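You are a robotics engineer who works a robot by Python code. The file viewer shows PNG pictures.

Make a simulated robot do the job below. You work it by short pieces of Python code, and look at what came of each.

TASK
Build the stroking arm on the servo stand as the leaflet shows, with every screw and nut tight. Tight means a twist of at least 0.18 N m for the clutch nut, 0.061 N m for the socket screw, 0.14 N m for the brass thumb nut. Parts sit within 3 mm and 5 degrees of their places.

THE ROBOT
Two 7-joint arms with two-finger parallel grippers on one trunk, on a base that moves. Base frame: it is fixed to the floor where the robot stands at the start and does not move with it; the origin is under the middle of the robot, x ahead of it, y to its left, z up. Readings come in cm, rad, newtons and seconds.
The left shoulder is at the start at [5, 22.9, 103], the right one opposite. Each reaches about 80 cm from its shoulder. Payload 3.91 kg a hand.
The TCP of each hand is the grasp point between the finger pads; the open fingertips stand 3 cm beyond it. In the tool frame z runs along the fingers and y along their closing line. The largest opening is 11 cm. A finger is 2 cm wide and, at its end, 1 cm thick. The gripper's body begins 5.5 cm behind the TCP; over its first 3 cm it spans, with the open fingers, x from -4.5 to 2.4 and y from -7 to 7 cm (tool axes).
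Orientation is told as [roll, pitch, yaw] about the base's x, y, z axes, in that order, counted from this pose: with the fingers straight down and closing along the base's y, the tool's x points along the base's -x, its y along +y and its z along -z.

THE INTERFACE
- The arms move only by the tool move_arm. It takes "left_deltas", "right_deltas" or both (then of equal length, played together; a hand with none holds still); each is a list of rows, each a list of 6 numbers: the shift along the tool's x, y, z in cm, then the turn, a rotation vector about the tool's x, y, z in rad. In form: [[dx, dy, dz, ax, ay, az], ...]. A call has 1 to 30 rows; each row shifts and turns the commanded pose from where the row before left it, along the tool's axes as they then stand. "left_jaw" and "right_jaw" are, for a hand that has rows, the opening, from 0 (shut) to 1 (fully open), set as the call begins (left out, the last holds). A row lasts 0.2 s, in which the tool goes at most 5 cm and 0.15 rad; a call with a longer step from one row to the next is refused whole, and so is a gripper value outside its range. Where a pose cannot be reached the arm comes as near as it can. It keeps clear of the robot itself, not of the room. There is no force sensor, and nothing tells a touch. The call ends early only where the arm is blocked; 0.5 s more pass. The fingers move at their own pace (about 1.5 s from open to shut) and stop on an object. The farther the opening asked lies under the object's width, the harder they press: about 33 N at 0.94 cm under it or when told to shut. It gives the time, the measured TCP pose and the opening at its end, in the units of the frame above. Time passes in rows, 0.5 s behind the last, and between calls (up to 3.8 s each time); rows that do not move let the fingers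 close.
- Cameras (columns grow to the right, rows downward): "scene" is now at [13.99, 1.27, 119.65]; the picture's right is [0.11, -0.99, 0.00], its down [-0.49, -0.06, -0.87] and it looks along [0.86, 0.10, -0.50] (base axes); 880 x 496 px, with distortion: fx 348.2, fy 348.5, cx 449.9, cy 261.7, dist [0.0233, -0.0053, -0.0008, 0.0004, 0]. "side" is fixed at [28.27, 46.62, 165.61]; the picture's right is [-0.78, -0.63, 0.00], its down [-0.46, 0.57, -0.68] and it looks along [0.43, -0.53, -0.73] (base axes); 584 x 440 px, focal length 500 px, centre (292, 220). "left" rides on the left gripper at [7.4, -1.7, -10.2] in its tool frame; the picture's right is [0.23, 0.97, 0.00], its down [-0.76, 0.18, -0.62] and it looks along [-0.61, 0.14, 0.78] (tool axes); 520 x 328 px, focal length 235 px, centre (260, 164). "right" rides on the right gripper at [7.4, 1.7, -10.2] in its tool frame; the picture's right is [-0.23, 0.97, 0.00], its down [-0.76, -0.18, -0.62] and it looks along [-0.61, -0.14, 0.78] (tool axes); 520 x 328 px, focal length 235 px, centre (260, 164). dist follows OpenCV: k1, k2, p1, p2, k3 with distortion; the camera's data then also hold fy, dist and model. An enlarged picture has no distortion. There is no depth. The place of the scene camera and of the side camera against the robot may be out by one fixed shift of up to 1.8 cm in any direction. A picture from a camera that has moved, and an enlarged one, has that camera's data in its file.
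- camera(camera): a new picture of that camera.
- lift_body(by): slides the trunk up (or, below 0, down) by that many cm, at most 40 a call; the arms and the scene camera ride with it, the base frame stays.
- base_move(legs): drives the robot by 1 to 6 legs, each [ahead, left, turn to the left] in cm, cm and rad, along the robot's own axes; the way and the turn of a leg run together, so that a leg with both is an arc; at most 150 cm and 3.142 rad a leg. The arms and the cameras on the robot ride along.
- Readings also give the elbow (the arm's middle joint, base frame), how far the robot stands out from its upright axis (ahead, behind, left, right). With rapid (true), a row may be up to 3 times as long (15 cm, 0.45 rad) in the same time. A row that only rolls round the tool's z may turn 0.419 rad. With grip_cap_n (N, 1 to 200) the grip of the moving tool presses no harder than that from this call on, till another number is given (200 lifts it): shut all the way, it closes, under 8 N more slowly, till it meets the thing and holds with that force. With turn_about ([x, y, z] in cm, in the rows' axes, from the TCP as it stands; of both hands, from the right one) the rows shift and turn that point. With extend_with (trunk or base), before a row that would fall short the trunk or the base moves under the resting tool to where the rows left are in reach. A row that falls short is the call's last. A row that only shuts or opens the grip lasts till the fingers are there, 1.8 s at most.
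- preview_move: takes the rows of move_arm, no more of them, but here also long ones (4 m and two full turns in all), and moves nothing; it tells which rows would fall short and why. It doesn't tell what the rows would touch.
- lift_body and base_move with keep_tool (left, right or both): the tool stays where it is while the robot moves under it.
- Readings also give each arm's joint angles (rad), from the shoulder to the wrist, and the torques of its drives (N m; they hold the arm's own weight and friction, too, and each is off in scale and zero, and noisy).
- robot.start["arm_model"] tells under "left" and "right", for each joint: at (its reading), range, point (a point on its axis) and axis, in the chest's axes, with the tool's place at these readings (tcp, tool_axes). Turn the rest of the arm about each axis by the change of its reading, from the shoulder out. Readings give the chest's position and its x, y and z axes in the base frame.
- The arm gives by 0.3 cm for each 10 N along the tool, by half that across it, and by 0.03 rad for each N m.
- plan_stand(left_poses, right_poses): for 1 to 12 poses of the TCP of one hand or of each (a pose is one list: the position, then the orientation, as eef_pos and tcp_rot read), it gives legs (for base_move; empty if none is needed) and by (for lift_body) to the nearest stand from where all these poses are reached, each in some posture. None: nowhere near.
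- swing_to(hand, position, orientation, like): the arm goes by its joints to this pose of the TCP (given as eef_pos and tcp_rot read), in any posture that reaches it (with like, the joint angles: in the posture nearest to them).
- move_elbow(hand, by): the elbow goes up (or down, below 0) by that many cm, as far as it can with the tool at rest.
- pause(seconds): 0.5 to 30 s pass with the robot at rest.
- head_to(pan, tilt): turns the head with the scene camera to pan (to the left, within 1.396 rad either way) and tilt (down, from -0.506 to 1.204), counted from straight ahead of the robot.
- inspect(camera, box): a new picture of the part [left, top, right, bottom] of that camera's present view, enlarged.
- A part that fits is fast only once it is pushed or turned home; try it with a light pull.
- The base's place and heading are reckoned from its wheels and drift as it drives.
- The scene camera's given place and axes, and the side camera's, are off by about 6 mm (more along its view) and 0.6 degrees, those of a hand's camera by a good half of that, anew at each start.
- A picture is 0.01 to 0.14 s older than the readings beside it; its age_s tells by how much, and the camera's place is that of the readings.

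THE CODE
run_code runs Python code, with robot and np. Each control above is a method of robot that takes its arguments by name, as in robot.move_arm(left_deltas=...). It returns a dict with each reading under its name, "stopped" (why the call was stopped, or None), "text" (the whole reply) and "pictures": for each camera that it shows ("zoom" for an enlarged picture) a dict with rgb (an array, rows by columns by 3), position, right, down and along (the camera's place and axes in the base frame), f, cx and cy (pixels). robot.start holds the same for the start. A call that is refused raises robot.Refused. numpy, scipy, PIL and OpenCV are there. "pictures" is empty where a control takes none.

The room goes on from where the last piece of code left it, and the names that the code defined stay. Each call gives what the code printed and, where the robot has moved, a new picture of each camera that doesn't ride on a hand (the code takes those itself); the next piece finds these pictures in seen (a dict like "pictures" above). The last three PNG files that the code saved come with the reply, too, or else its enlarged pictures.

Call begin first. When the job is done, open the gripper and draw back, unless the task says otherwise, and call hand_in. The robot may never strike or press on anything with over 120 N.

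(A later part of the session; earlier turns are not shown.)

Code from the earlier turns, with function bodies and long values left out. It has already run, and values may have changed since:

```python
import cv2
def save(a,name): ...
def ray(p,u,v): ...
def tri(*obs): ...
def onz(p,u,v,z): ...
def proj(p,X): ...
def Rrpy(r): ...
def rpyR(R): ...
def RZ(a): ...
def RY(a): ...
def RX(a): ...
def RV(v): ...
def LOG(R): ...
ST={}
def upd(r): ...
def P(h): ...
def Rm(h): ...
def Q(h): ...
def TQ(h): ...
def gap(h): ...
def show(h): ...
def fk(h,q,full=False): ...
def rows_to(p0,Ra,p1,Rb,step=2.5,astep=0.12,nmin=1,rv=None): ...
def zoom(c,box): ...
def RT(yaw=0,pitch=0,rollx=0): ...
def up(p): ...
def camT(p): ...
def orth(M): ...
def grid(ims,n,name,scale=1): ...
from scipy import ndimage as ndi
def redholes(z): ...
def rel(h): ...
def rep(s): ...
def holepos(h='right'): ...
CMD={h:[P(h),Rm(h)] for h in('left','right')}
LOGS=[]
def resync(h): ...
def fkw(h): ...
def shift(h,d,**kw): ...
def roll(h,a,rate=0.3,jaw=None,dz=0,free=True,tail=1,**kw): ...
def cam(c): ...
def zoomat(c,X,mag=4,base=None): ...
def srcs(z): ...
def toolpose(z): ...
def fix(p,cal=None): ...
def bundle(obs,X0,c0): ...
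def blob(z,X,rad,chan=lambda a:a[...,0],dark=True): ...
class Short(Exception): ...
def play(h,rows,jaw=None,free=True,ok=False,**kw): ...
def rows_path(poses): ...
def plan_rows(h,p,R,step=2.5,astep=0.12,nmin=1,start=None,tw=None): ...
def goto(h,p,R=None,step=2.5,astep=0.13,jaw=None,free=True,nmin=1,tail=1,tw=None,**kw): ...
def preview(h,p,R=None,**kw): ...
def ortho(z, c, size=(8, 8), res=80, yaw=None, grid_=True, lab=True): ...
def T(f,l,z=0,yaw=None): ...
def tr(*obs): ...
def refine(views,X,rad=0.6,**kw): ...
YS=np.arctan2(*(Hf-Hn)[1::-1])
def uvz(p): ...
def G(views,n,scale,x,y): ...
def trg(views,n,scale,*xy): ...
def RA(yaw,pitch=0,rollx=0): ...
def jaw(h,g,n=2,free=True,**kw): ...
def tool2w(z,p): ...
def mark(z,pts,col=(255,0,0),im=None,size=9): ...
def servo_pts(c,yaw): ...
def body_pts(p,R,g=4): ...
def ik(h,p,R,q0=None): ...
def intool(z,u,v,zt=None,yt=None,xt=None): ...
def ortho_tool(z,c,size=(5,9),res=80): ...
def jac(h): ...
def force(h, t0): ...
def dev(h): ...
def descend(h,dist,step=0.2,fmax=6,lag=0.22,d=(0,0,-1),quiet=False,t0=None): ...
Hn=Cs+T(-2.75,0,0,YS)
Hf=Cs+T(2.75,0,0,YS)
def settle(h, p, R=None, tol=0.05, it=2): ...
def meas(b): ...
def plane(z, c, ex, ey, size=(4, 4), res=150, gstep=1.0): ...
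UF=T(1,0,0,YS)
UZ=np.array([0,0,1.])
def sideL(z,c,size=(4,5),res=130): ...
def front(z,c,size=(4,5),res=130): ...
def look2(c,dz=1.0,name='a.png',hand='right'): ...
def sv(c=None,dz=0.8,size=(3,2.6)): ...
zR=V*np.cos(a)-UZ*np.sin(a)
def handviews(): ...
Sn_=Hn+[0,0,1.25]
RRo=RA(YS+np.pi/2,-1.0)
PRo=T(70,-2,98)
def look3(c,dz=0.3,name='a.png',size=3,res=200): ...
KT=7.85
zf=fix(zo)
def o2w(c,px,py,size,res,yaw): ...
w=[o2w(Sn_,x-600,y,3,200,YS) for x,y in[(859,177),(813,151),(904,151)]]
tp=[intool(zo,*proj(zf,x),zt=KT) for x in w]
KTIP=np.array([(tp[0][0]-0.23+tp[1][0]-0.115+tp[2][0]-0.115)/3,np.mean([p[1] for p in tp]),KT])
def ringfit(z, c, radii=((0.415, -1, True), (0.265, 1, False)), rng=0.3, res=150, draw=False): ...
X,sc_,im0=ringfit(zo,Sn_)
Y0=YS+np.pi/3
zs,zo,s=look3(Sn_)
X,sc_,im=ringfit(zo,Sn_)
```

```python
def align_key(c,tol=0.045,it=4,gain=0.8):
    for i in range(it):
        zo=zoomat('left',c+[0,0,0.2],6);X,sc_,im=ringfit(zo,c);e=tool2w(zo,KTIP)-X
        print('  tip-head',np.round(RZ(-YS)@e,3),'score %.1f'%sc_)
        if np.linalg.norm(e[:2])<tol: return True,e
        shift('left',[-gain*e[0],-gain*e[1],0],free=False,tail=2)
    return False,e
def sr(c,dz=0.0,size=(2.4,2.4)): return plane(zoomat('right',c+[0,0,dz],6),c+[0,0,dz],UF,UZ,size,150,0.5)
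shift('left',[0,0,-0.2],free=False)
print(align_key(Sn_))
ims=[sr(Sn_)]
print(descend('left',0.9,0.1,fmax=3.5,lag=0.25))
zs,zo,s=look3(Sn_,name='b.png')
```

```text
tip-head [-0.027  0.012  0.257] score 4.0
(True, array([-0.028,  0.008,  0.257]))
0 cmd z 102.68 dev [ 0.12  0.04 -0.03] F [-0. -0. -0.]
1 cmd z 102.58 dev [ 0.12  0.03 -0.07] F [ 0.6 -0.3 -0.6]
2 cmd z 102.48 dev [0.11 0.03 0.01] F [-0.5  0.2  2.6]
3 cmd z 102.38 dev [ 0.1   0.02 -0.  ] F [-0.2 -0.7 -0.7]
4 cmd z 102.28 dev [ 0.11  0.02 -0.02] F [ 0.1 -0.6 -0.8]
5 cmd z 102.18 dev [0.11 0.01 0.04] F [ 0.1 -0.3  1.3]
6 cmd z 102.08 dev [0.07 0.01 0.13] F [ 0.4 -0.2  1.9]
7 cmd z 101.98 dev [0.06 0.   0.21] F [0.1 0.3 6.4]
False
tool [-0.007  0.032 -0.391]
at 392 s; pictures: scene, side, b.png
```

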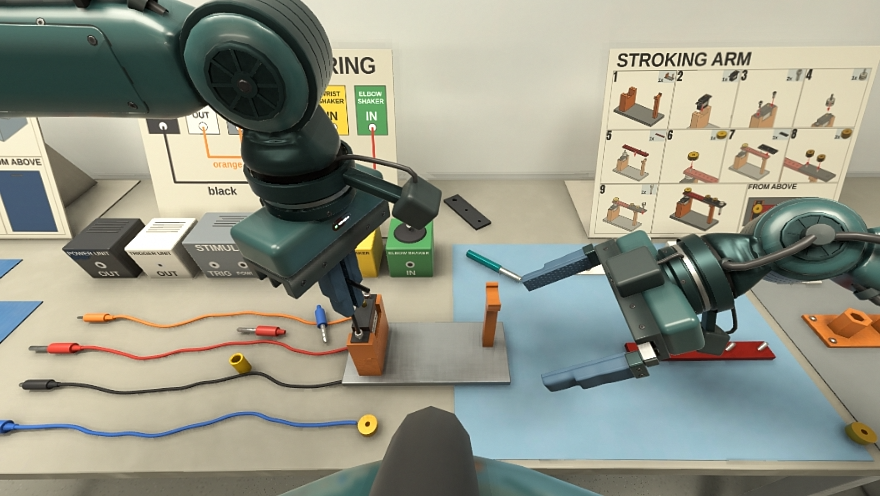

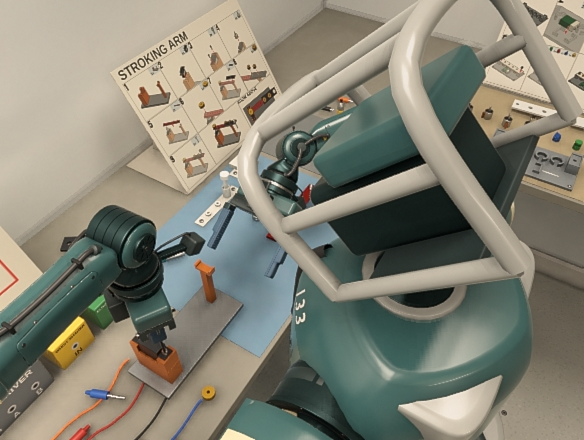

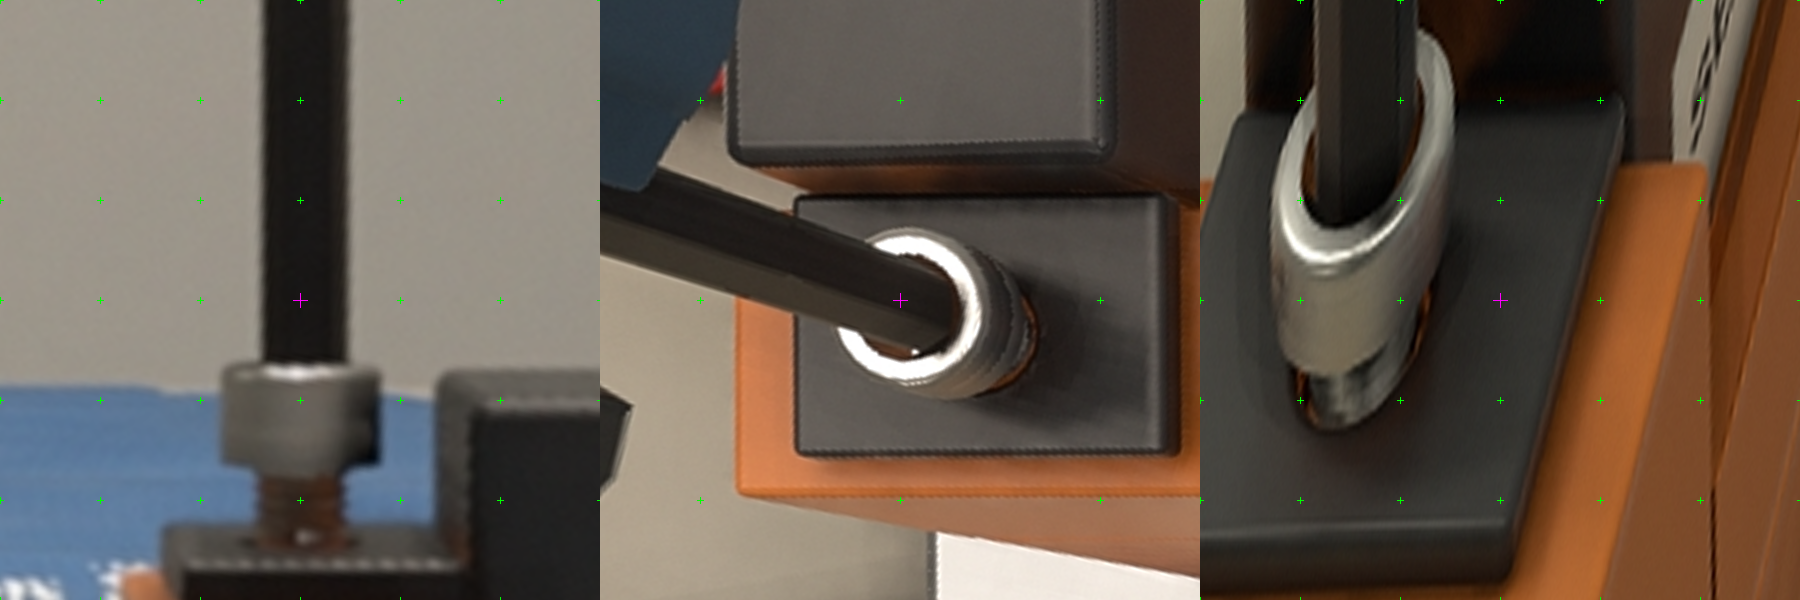

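```python
shift('left',[0,0,0.06],free=False)
t0=TQ('left').copy();ims=[sr(Sn_,-0.3)];print(t0)
for i in range(5):
    roll('left',np.pi/3,rate=0.21,dz=0.0133,free=False)
    print(i,'q7 %.2f'%Q('left')[6],'tq7 %.2f'%TQ('left')[6],'dev',np.round(dev('left'),2),'F',np.round(force('left',t0),1),gap('left'))
    ims.append(sr(Sn_,-0.3))
grid(ims,5,'a.png')
```

```text
[ 8.44 -0.53  4.23 -1.51 -0.32  0.06 -0.05]
0 q7 1.53 tq7 -0.05 dev [ 0.03 -0.01  0.24] F [ 2.3 -1.5 -3.5] 0.35
1 q7 0.48 tq7 -0.06 dev [-0.    0.01  0.21] F [ 2.9 -3.2 -3.1] 0.35
2 q7 -0.56 tq7 -0.07 dev [-0.11 -0.02  0.32] F [ 0.9 -3.9 -2.3] 0.35
3 q7 -1.60 tq7 -0.01 dev [-0.1   0.01  0.3 ] F [ 0.7 -2.6 -2.6] 0.35
4 q7 -2.64 tq7 -0.07 dev [-0.11  0.04  0.32] F [ 0.9 -1.1 -1.8] 0.35
at 400 s; pictures: scene, side, a.png
```

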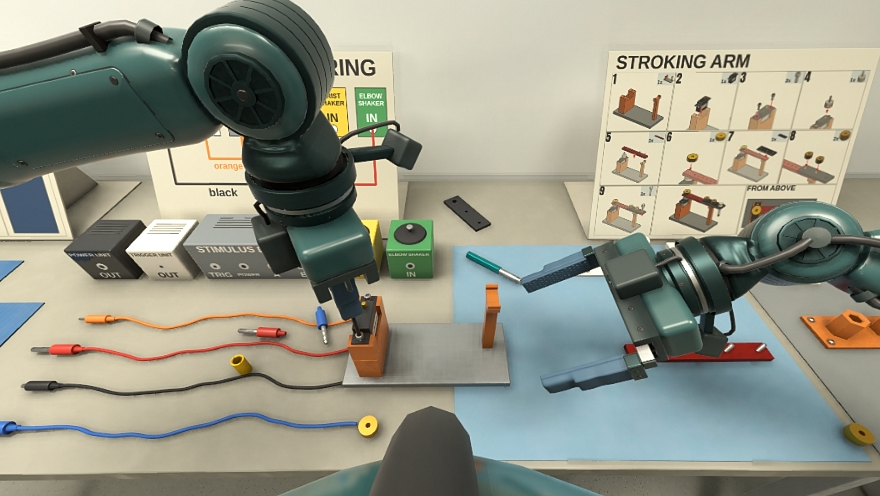

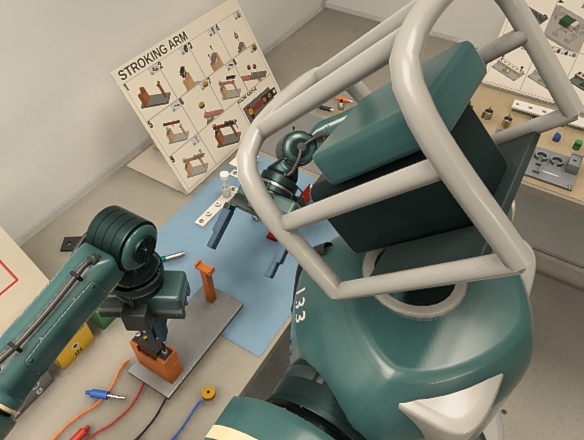

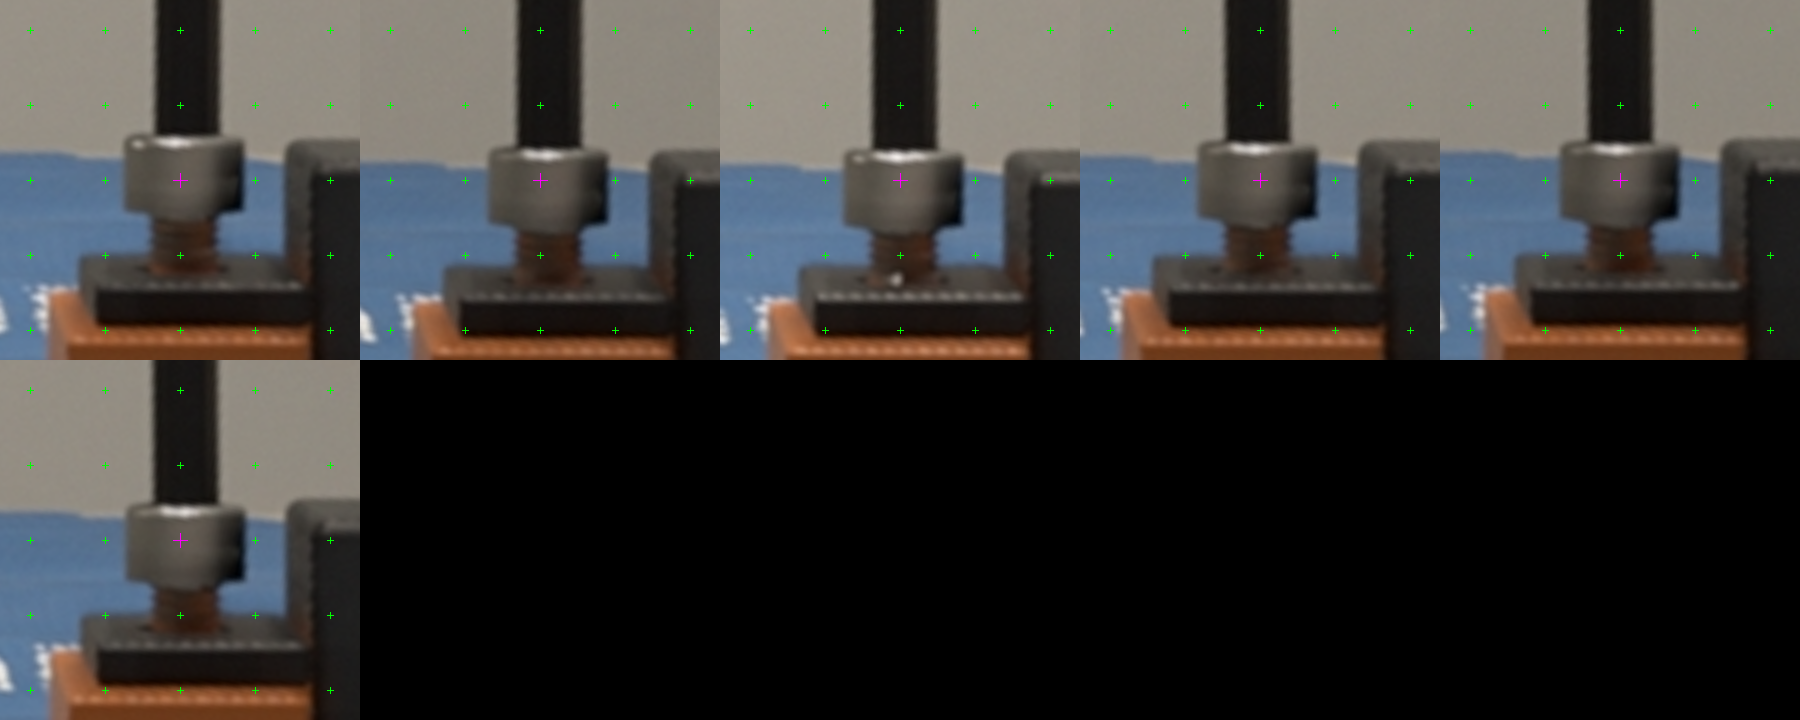

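```python
def tq7(h,n=5):
    v=[TQ(h)[6]]
    for i in range(n-1):
        play(h,[[0]*6],free=False);v.append(TQ(h)[6])
    return float(np.mean(v))
def tipz(): return (P('left')[2]+1.5*fkw('left')[0][2])/2.5-KT
def yaw_now(h): return rpyR(CMD[h][1])[2]
def key_out(c):
    roll('left',-0.03,free=False)
    p=CMD['left'][0].copy();p[2]=c[2]+KT+0.55
    goto('left',p,step=0.25,free=False)
def key_in(c,yaw,tw=None):
    goto('left',c+[0,0,KT+0.55],RA(yaw),astep=0.14,tw=tw) if tw is None else (roll('left',tw,rate=0.38),goto('left',c+[0,0,KT+0.55],RA(yaw)))
    goto('left',c+[0,0,KT+0.12],step=0.2,free=False,tail=2)
    for attempt in range(3):
        ok,e=align_key(c)
        t0=TQ('left').copy()
        descend('left',0.9,0.1,fmax=3.5,lag=0.25,quiet=True,t0=t0)
        zo=cam('left');d=c[2]+KT-meas(zo)[0][2];print('  depth %.2f'%d,'F',np.round(force('left',t0),1))
        if d>0.27: return True
        goto('left',np.r_[CMD['left'][0][:2],c[2]+KT+0.5],free=False);shift('left',[0,0,-0.35],free=False,tail=2)
    return False
def stroke(c,ang=5*np.pi/3,n=10,lim=0.14):
    out=[]
    for i in range(n):
        roll('left',ang/n,rate=0.18,dz=0.08*ang/n/2/np.pi,free=False);out.append(TQ('left')[6])
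        if out[-1]<-lim and tq7('left')<-lim: print('  torque up',out);return i+1
    print('  tq7',out,'depth %.2f'%(c[2]-0.08*ang/2/np.pi-tipz()));return None
Sn_=Sn_-[0,0,0.067]
key_out(Sn_);ims=[sr(Sn_,-0.3)]
print(key_in(Sn_,Y0+0.04,tw=-5*np.pi/3));ims.append(sr(Sn_,-0.3))
grid(ims,5,'a.png');show('left')
```

```text
tip-head [0.044 0.029 0.207] score 4.0
  tip-head [0.043 0.031 0.209] score 4.1
  tip-head [-0.054  0.028  0.192] score 3.9
  tip-head [ 0.059 -0.061  0.175] score 3.8
  depth 0.29 F [0.7 0.7 5.6]
True
left p [ 67.33  29.74 102.29] rpy [-0.003 -0.002  1.22 ] gap 0.35 q [ 1.89   0.616 -1.677  2.152  1.829 -1.496  2.585] tq [ 9.07 -0.71  4.57 -1.18  0.21 -0.05 -0.03]
at 414 s; pictures: scene, side, a.png
```

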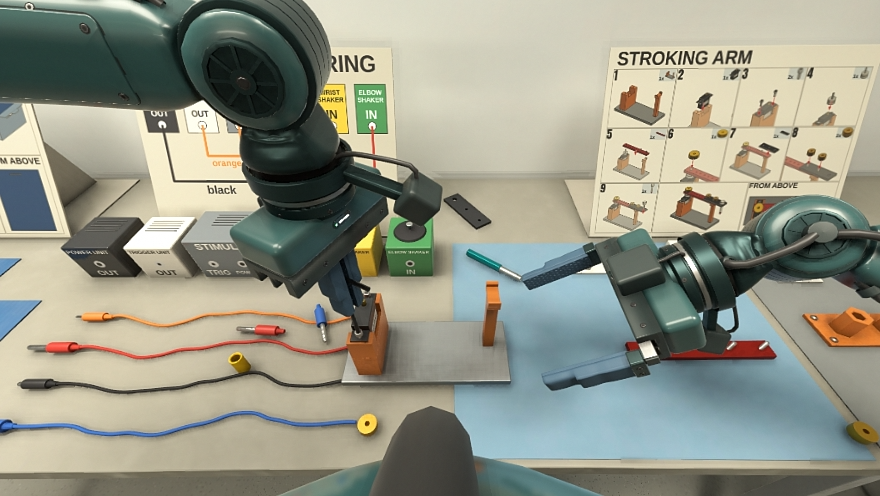

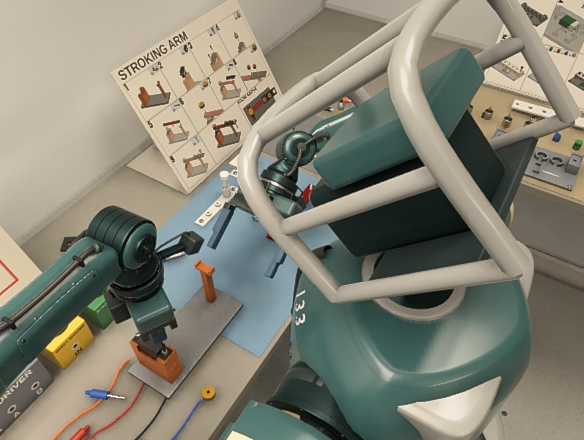

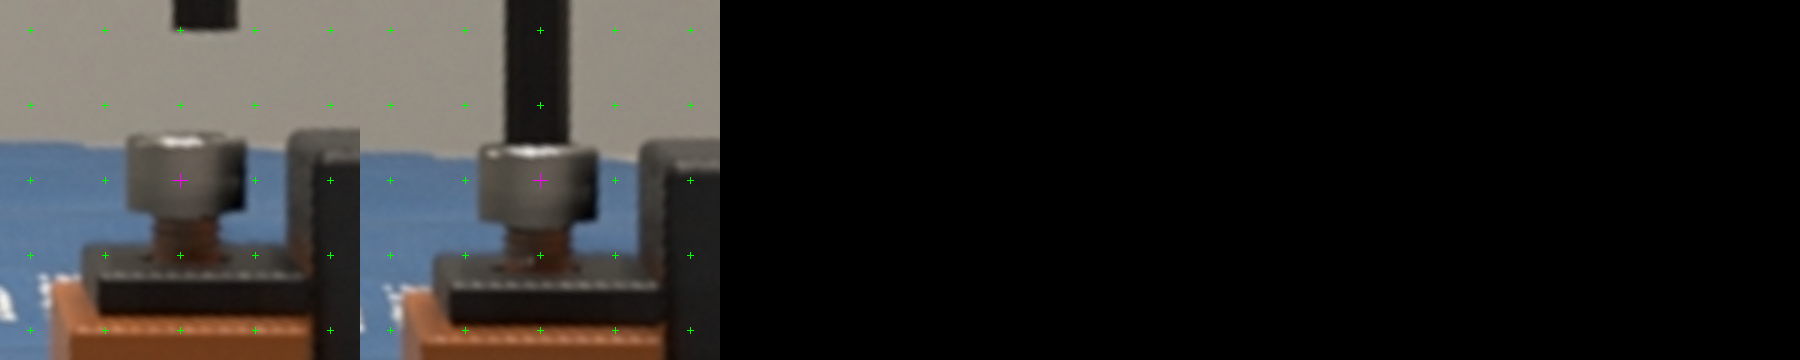

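```python
def align_key(c,tol=0.06,it=5,gain=0.7):
    for i in range(it):
        zo=zoomat('left',c+[0,0,0.2],6);X,sc_,im=ringfit(zo,c);e=tool2w(zo,KTIP)-X
        if np.linalg.norm(e[:2])<tol: break
        if i<it-1: shift('left',[-gain*e[0],-gain*e[1],0],free=False,tail=2)
    print('  tip-head',i,np.round(RZ(-YS)@e,3),'score %.1f'%sc_)
    return np.linalg.norm(e[:2])<tol,e
ims=[]
for k in range(3):
    r=stroke(Sn_,5*np.pi/3+0.04)
    if r: break
    Sn_=Sn_-[0,0,0.067];ims.append(sr(Sn_,-0.3))
    key_out(Sn_)
    if not key_in(Sn_,Y0+0.04,tw=-5*np.pi/3): print('not in');break
grid(ims,5,'a.png');show('left')
```

```text
tq7 [np.float64(0.0), np.float64(-0.04), np.float64(-0.02), np.float64(-0.03), np.float64(-0.05), np.float64(-0.03), np.float64(-0.03), np.float64(-0.04), np.float64(-0.02), np.float64(-0.02)] depth 0.34
  tip-head 1 [-0.013 -0.011  0.297] score 4.0
  depth 0.33 F [1.3 4.8 5.6]
  tq7 [np.float64(0.02), np.float64(-0.05), np.float64(-0.07), np.float64(-0.04), np.float64(-0.04), np.float64(-0.06), np.float64(-0.01), np.float64(-0.02), np.float64(-0.02), np.float64(-0.03)] depth 0.27
  tip-head 2 [-0.016  0.021  0.234] score 4.0
  depth 0.30 F [0.4 1.4 4.6]
  tq7 [np.float64(-0.05), np.float64(-0.05), np.float64(-0.02), np.float64(-0.04), np.float64(-0.03), np.float64(-0.07), np.float64(-0.04), np.float64(-0.03), np.float64(-0.03), np.float64(-0.04)] depth 0.35
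  tip-head 3 [-0.003  0.042  0.291] score 4.0
  depth 0.34 F [-0.8  1.   4.5]
left p [ 67.32  29.82 101.95] rpy [0.    0.004 1.217] gap 0.35 q [ 2.082  0.585 -1.878  2.149  1.927 -1.339  2.525] tq [ 9.01 -0.61  4.84 -2.   -0.08  0.06  0.02]
at 479 s; pictures: scene, side, a.png
```

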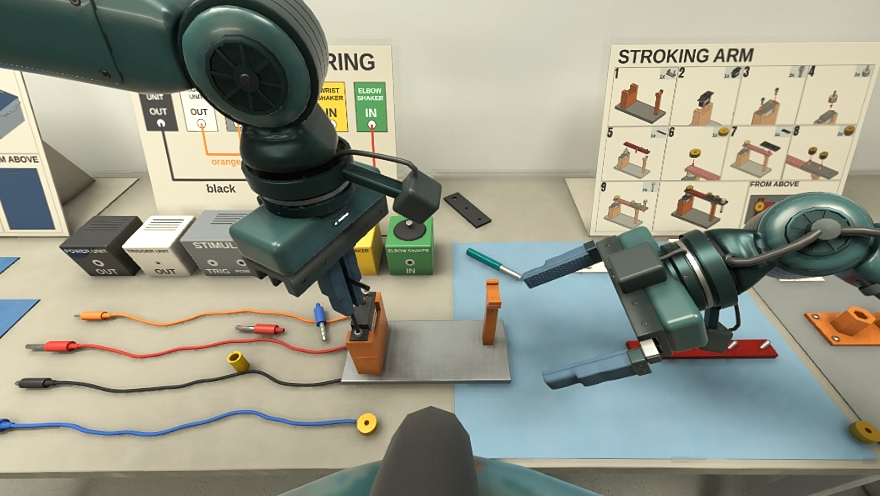

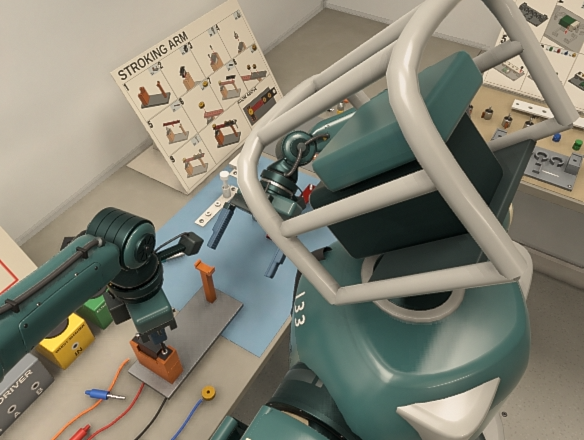

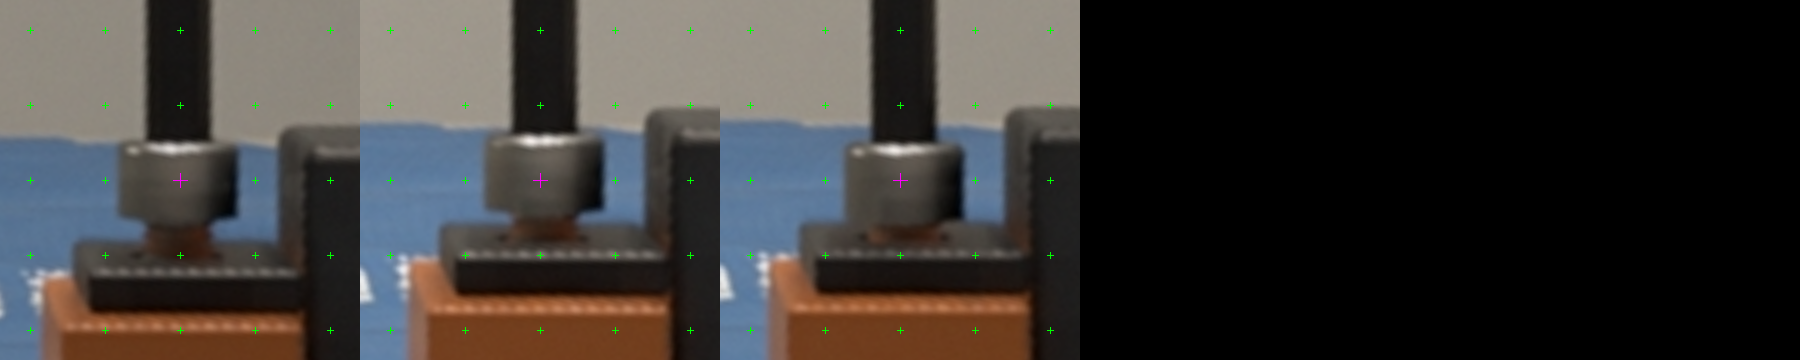

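```python
def fine(h,ang,step=0.07,pitch=0.08,base=-0.035,thr=0.06,sgn=-1):
    # turn clockwise in small steps until the wrist torque rises by thr
    out=[];n=int(round(ang/step))
    for i in range(n):
        roll(h,ang/n,dz=pitch*ang/n/2/np.pi,free=False);v=sgn*(TQ(h)[6]-base)
        if v>thr*0.8: v=sgn*(tq7(h,5)-base)
        out.append(round(float(v),2))
        if v>thr: print('  torque',out);return (i+1)*ang/n
    print('  torque',out);return None
r=stroke(Sn_,5*np.pi/3+0.04,n=20);ims=[]
if not r:
    Sn_=Sn_-[0,0,0.067];ims.append(sr(Sn_,-0.3))
    key_out(Sn_)
    if key_in(Sn_,Y0+0.04,tw=-5*np.pi/3):
        r=fine('left',5*np.pi/3+0.04);print(r)
ims.append(sr(Sn_,-0.3))
grid(ims,5,'a.png');show('left')
```

```text
tq7 [np.float64(-0.04), np.float64(-0.04), np.float64(-0.03), np.float64(-0.04), np.float64(0.03), np.float64(-0.04), np.float64(-0.03), np.float64(-0.04), np.float64(-0.06), np.float64(-0.03), np.float64(-0.04), np.float64(-0.03), np.float64(-0.03), np.float64(-0.06), np.float64(-0.06), np.float64(-0.05), np.float64(-0.05), np.float64(0.0), np.float64(-0.04), np.float64(-0.02)] depth 0.23
  tip-head 1 [-0.002  0.044  0.366] score 4.0
  depth 0.21 F [1.5 1.2 5.4]
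  tip-head 0 [-0.018  0.021  0.423] score 4.0
  depth 0.21 F [-0.1 -1.   3.7]
  tip-head 0 [-0.052  0.02   0.34 ] score 4.0
  depth -0.00 F [-0.6  1.2  4.1]
left p [ 67.34  29.61 102.76] rpy [ 0.    -0.001  1.216] gap 0.36 q [ 2.149  0.569 -1.918  2.143  1.977 -1.312  2.501] tq [ 9.86 -0.53  5.39 -2.31 -0.02 -0.04  0.01]
at 517 s; pictures: scene, side, a.png
```

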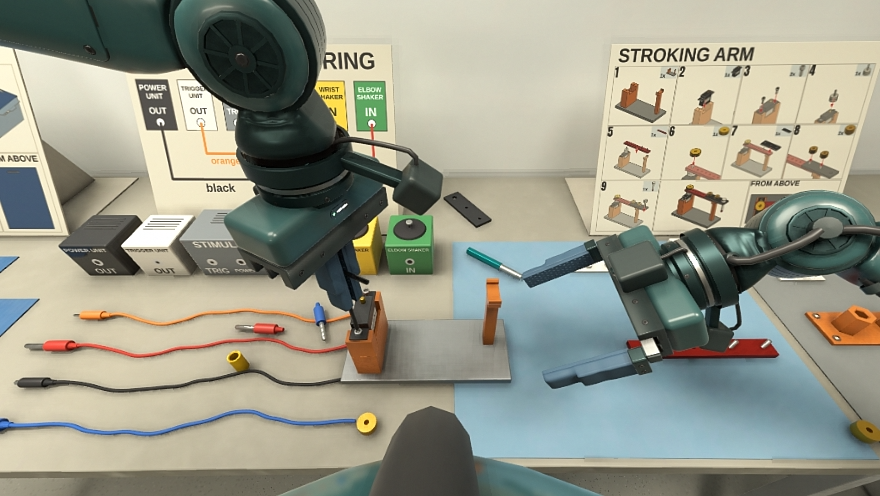

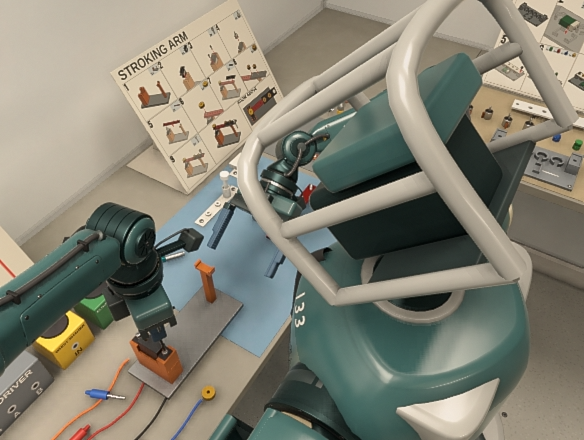

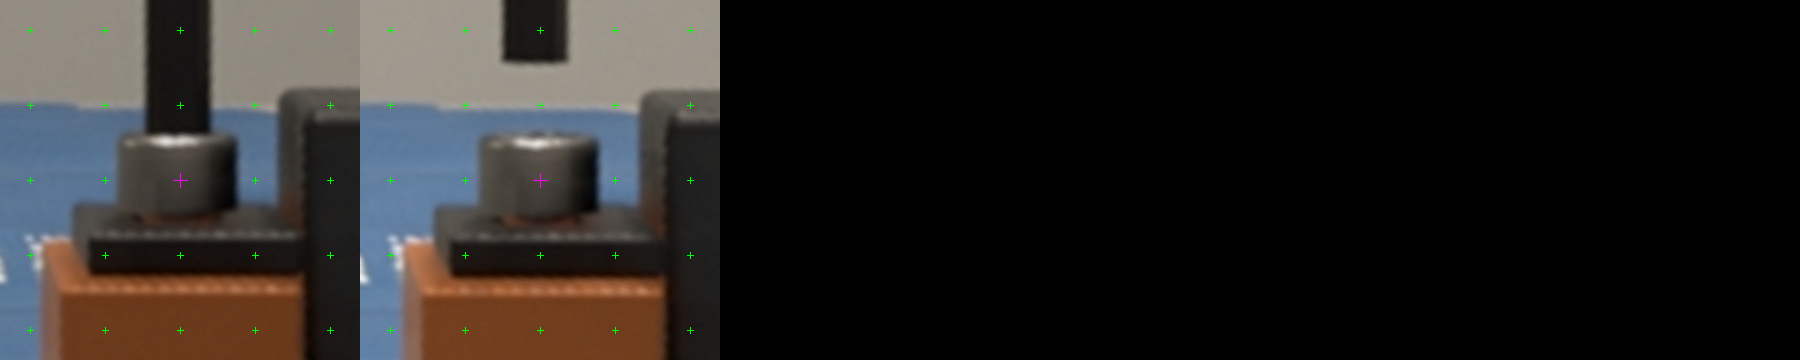

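```python
shift('left',[0,0,1.0],free=False)
print(ST['left_elbow']);r=upd(robot.move_elbow(hand='left',by=-7));print(ST['left_elbow']);resync('left');show('left')
for i in range(3): shift('left',[0,0,0.2*(-1)**i])
def tall(c): return plane(zoomat('right',c+[0,0,2.5],6),c+[0,0,2.5],UF,UZ,(2.4,6.4),150,0.5)
goto('left',Sn_+[0,0,KT+0.55],RA(Y0+0.04));goto('left',Sn_+[0,0,KT+0.12],step=0.2,free=False,tail=2)
align_key(Sn_);ims=[tall(Sn_)];print(meas(cam('left'))[0][2]-KT-Sn_[2])
descend('left',0.9,0.1,fmax=4.5,lag=0.28,t0=TQ('left').copy());ims.append(tall(Sn_));print(meas(cam('left'))[0][2]-KT-Sn_[2])
grid(ims,5,'a.png')
```

```text
[57.12, 57.29, 129.09]
[59.26, 58.69, 122.4]
left p [ 67.34  29.84 103.76] rpy [0.    0.    1.216] gap 0.36 q [ 1.883  0.618 -1.604  2.135  1.866 -1.562  2.578] tq [11.15 -0.43  5.66 -1.96  0.07 -0.07 -0.07]
  tip-head 2 [-0.033 -0.028  0.022] score 4.1
-0.0057120108269543834
0 cmd z 102.31 dev [-0.    0.11  0.14] F [-0.4 -0.1  3.4]
1 cmd z 102.21 dev [-0.    0.11  0.24] F [ 0.4 -0.7  2.3]
2 cmd z 102.11 dev [0.03 0.04 0.07] F [ 0.6 -0.8  1.1]
3 cmd z 102.01 dev [0.05 0.07 0.1 ] F [ 0.3 -0.4  1.5]
4 cmd z 101.91 dev [0.02 0.01 0.18] F [-0.   0.1  3.3]
5 cmd z 101.81 dev [0.02 0.03 0.32] F [ 0.4 -1.7  4.9]
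-0.2703671375740839
at 527 s; pictures: scene, side, a.png
```

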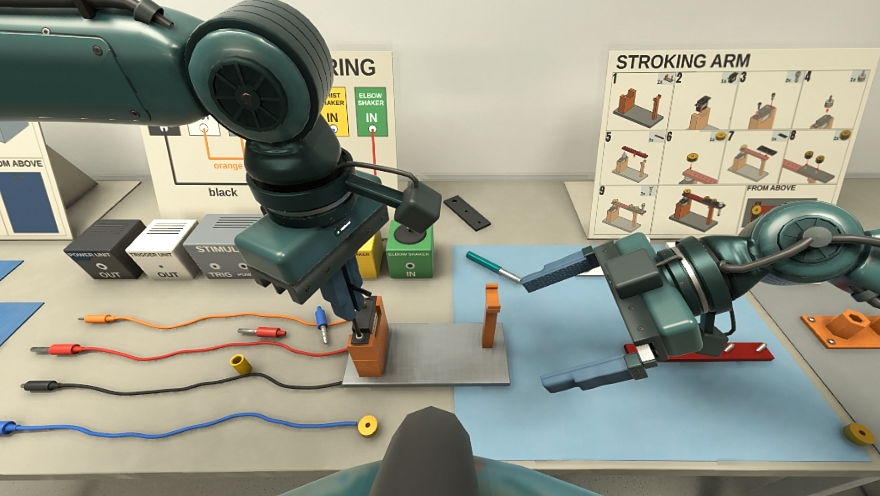

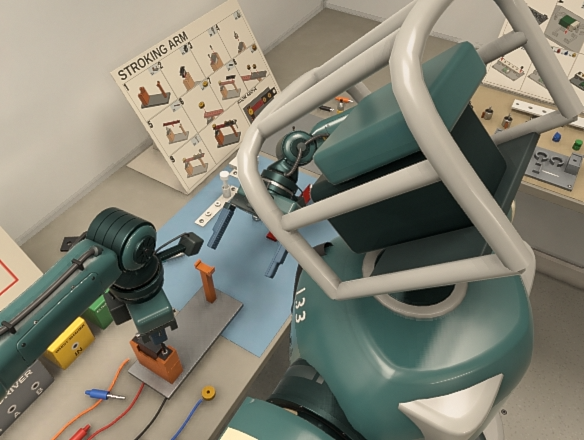

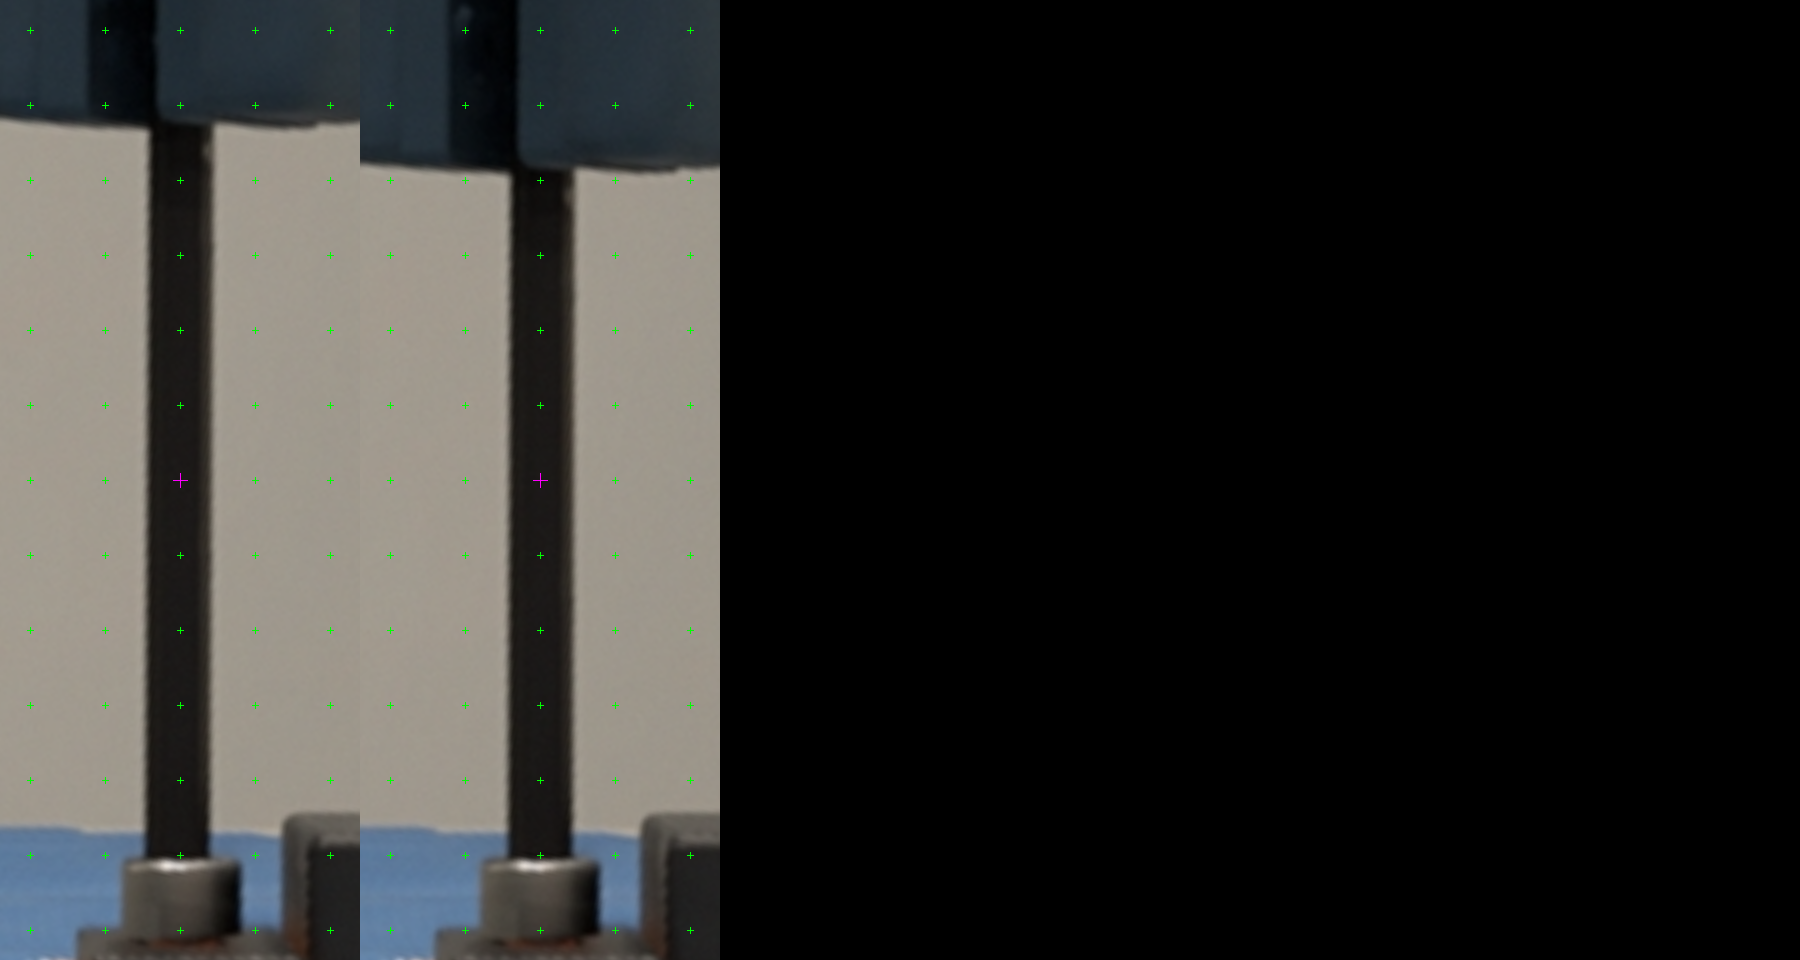

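```python
r=fine('left',5*np.pi/3+0.04);print(r)
grid([sr(Sn_,-0.3)],1,'a.png',2);show('left');print(tq7('left',10))
```

```text
torque [-0.01, 0.01, 0.01, 0.0, 0.01, 0.0, 0.01, 0.0, 0.0, 0.01, 0.0, 0.02, -0.04, -0.01, 0.02, 0.01, -0.04, -0.02, 0.0, 0.02, 0.04, 0.02, 0.0, -0.01, 0.01, 0.0, 0.0, 0.02, 0.02, 0.02, -0.01, 0.0, 0.01, -0.01, -0.03, 0.02, 0.01, 0.0, 0.01, 0.0, 0.01, 0.01, 0.01, -0.01, -0.05, 0.02, 0.0, -0.08, 0.0, 0.0, -0.01, 0.01, 0.01, 0.01, 0.01, 0.01, 0.01, 0.0, 0.02, 0.01, -0.01, 0.01, 0.02, 0.0, 0.01, 0.0, 0.01, 0.0, 0.01, 0.01, 0.02, 0.02, 0.01, 0.0, 0.01]
None
left p [ 67.34  29.68 101.88] rpy [0.003 0.004 2.234] gap 0.36 q [ 1.592  0.613 -1.388  2.159  1.693 -1.719 -2.641] tq [ 9.31  0.29  5.03 -0.22 -0.05 -0.08 -0.05]
-0.013000000000000001
at 572 s; pictures: scene, side, a.png
```

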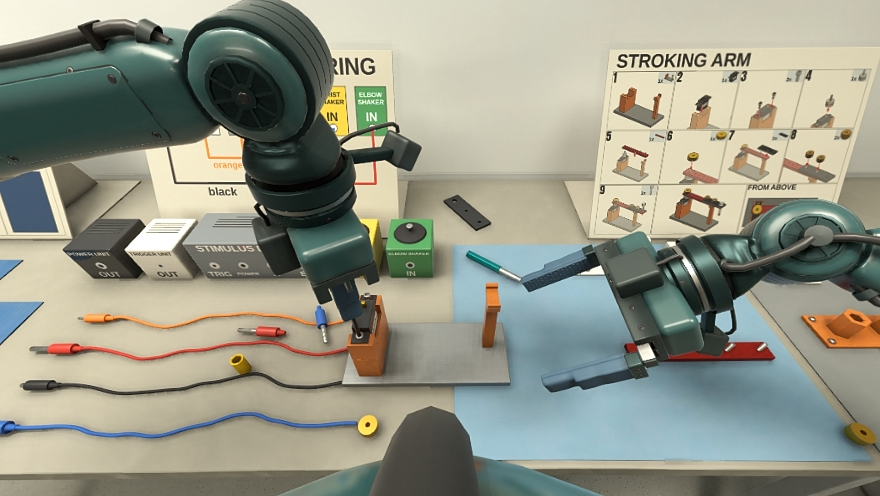

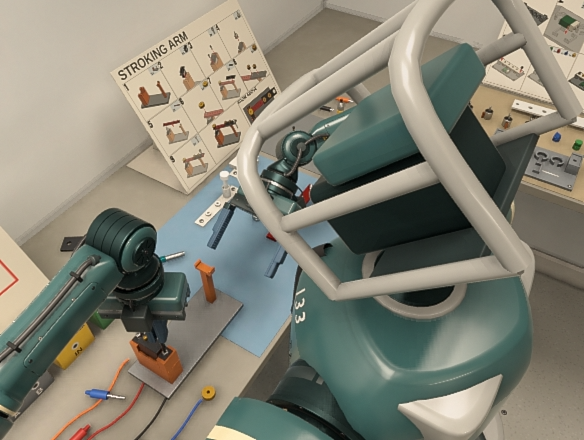

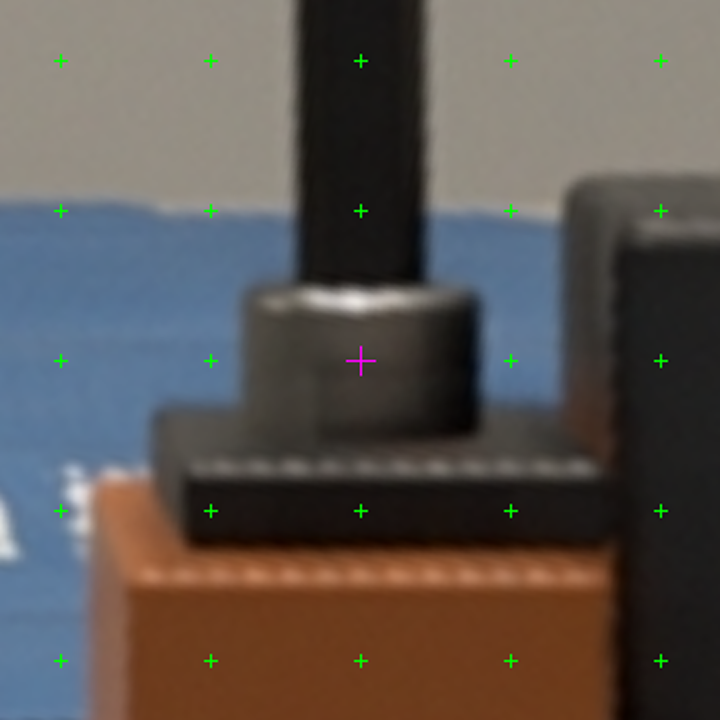

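```python
def key_in(c,yaw,tw=None):
    if tw is not None: roll('left',tw,rate=0.38)
    goto('left',c+[0,0,KT+0.55],RA(yaw))
    goto('left',c+[0,0,KT+0.17-dev('left')[2]*0.7],step=0.2,free=False,tail=2)
    for attempt in range(3):
        ok,e=align_key(c)
        t0=TQ('left').copy()
        descend('left',0.9,0.1,fmax=4.2,lag=0.28,quiet=True,t0=t0)
        zo=cam('left');d=c[2]+KT-meas(zo)[0][2];print('  depth %.2f'%d,'F',np.round(force('left',t0),1))
        if d>0.17: return True
        if attempt<2:
            goto('left',np.r_[CMD['left'][0][:2],c[2]+KT+0.5],free=False);shift('left',[0,0,-0.35],free=False,tail=2)
    return False
Sn_=Sn_-[0,0,0.067]
key_out(Sn_)
if key_in(Sn_,Y0+0.04,tw=-5*np.pi/3):
    r=fine('left',3.0,step=0.05,base=-0.04,thr=0.045);print(r)
grid([sr(Sn_,-0.3)],1,'a.png',2);show('left');print(tq7('left',10))
```

```text
tip-head 1 [-0.014 -0.03   0.169] score 3.9
  depth 0.32 F [0.5 0.7 5. ]
  torque [0.03, -0.01, -0.01, 0.03, -0.0, 0.03, -0.01, 0.0, 0.03, 0.03, 0.0, 0.01, 0.02, 0.01, 0.03, 0.01, 0.02, 0.02, 0.02, 0.03, 0.03, 0.02, 0.03, 0.04, 0.03, 0.03, 0.03, 0.03, 0.04, 0.06]
1.5
left p [ 67.36  29.77 101.89] rpy [-0.003 -0.006 -0.271] gap 0.32 q [ 1.801  0.627 -1.6    2.159  1.78  -1.55   1.11 ] tq [ 9.25 -0.46  4.57 -0.79  0.09 -0.02 -0.05]
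-0.028000000000000004
at 632 s; pictures: scene, side, a.png
```

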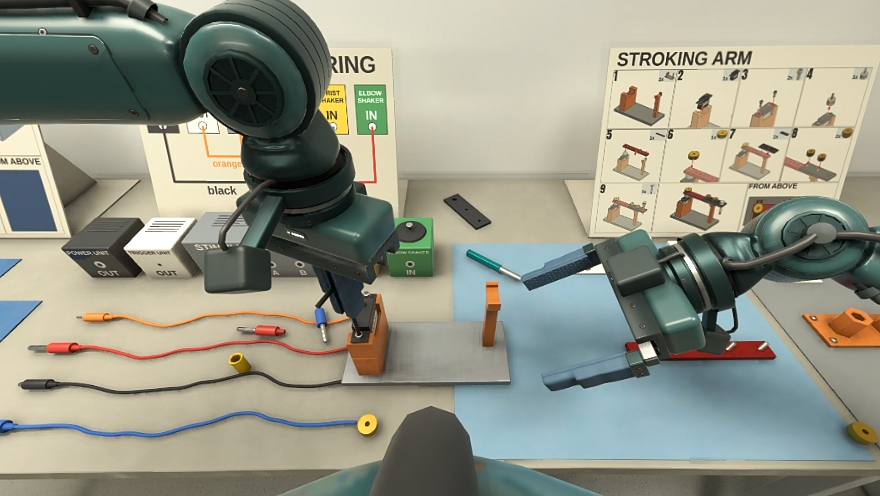

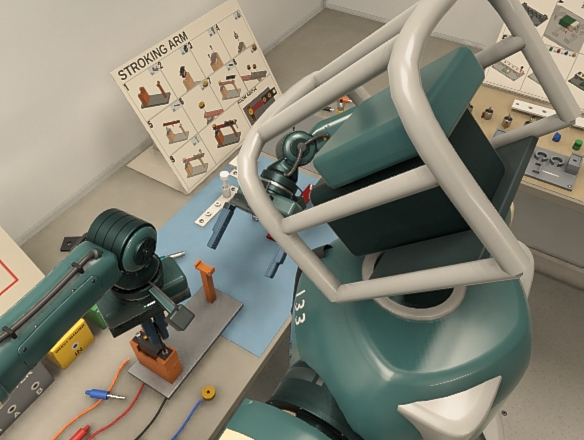

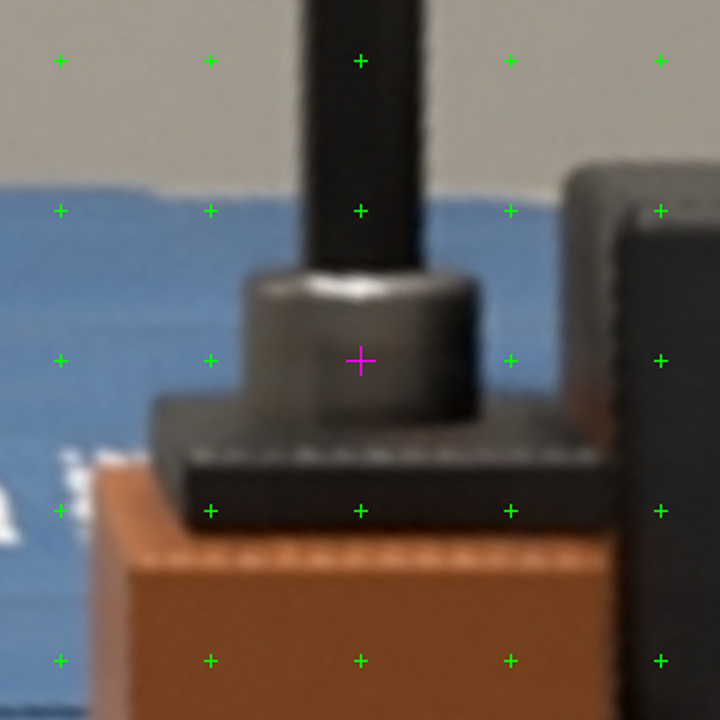

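```python
b=cam('left');z1=zoomat('left',tool2w(b,[1,0,1]),2,b);z2=zoomat('left',Sn_,6,b);s=zoomat('scene',P('left')-[0,0,2],6)
m=mark(z1,[tool2w(z1,[x,0,-1.6]) for x in(1,2,3,3.4)]+[tool2w(z1,[0,0,z_]) for z_ in(3,4,5,6,7)])
grid([m,ortho(z2,Sn_,(2.6,1.6),200,YS)],2,'a.png',1.7);grid([s],1,'b.png')
print([ (round(l[1],1),l[7][6]) for l in LOGS[-75:]])
```

```text
[(606.6, np.float64(-0.03)), (607.2, np.float64(-0.13)), (607.4, np.float64(-0.08)), (607.7, np.float64(-0.04)), (608.0, np.float64(-0.04)), (608.3, np.float64(-0.02)), (608.8, np.float64(-0.11)), (609.1, np.float64(-0.08)), (609.5, np.float64(-0.06)), (609.8, np.float64(-0.01)), (610.1, np.float64(-0.02)), (610.6, np.float64(-0.13)), (610.9, np.float64(-0.09)), (611.2, np.float64(-0.06)), (611.5, np.float64(-0.05)), (611.8, np.float64(-0.02)), (612.3, np.float64(-0.13)), (612.6, np.float64(-0.08)), (612.9, np.float64(-0.04)), (613.2, np.float64(-0.04)), (613.5, np.float64(-0.07)), (614.0, np.float64(-0.13)), (614.3, np.float64(-0.07)), (614.6, np.float64(-0.05)), (614.9, np.float64(-0.03)), (615.2, np.float64(-0.02)), (615.7, np.float64(-0.14)), (616.0, np.float64(-0.06)), (616.3, np.float64(-0.08)), (616.7, np.float64(-0.05)), (617.0, np.float64(-0.03)), (617.5, np.float64(-0.14)), (617.8, np.float64(-0.09)), (618.1, np.float64(-0.07)), (618.5, np.float64(-0.06)), (618.8, np.float64(-0.05)), (619.4, np.float64(-0.13)), (619.8, np.float64(-0.08)), (620.1, np.float64(-0.04)), (620.4, np.float64(-0.06)), (620.7, np.float64(-0.03)), (621.2, np.float64(-0.15)), (621.5, np.float64(-0.08)), (621.8, np.float64(-0.06)), (622.1, np.float64(-0.01)), (622.4, np.float64(-0.04)), (622.9, np.float64(-0.16)), (623.2, np.float64(-0.09)), (623.5, np.float64(-0.06)), (623.8, np.float64(-0.03)), (624.1, np.float64(-0.02)), (624.6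, np.float64(-0.12)), (624.9, np.float64(-0.09)), (625.2, np.float64(-0.06)), (625.5, np.float64(-0.05)), (625.8, np.float64(-0.05)), (626.3, np.float64(-0.16)), (626.6, np.float64(-0.11)), (626.9, np.float64(-0.04)), (627.2, np.float64(-0.04)), (627.5, np.float64(-0.05)), (628.1, np.float64(-0.16)), (628.3, np.float64(-0.15)), (628.6, np.float64(-0.08)), (628.9, np.float64(-0.06)), (629.3, np.float64(-0.05)), (629.6, np.float64(-0.05)), (629.9, np.float64(-0.03)), (630.2, np.float64(-0.01)), (630.5, np.float64(-0.01)), (630.8, np.float64(-0.02)), (631.2, np.float64(-0.03)), (631.5, np.float64(-0.02)), (631.8, np.float64(-0.03)), (632.1, np.float64(-0.03))]
at 632 s; pictures: a.png, b.png
```

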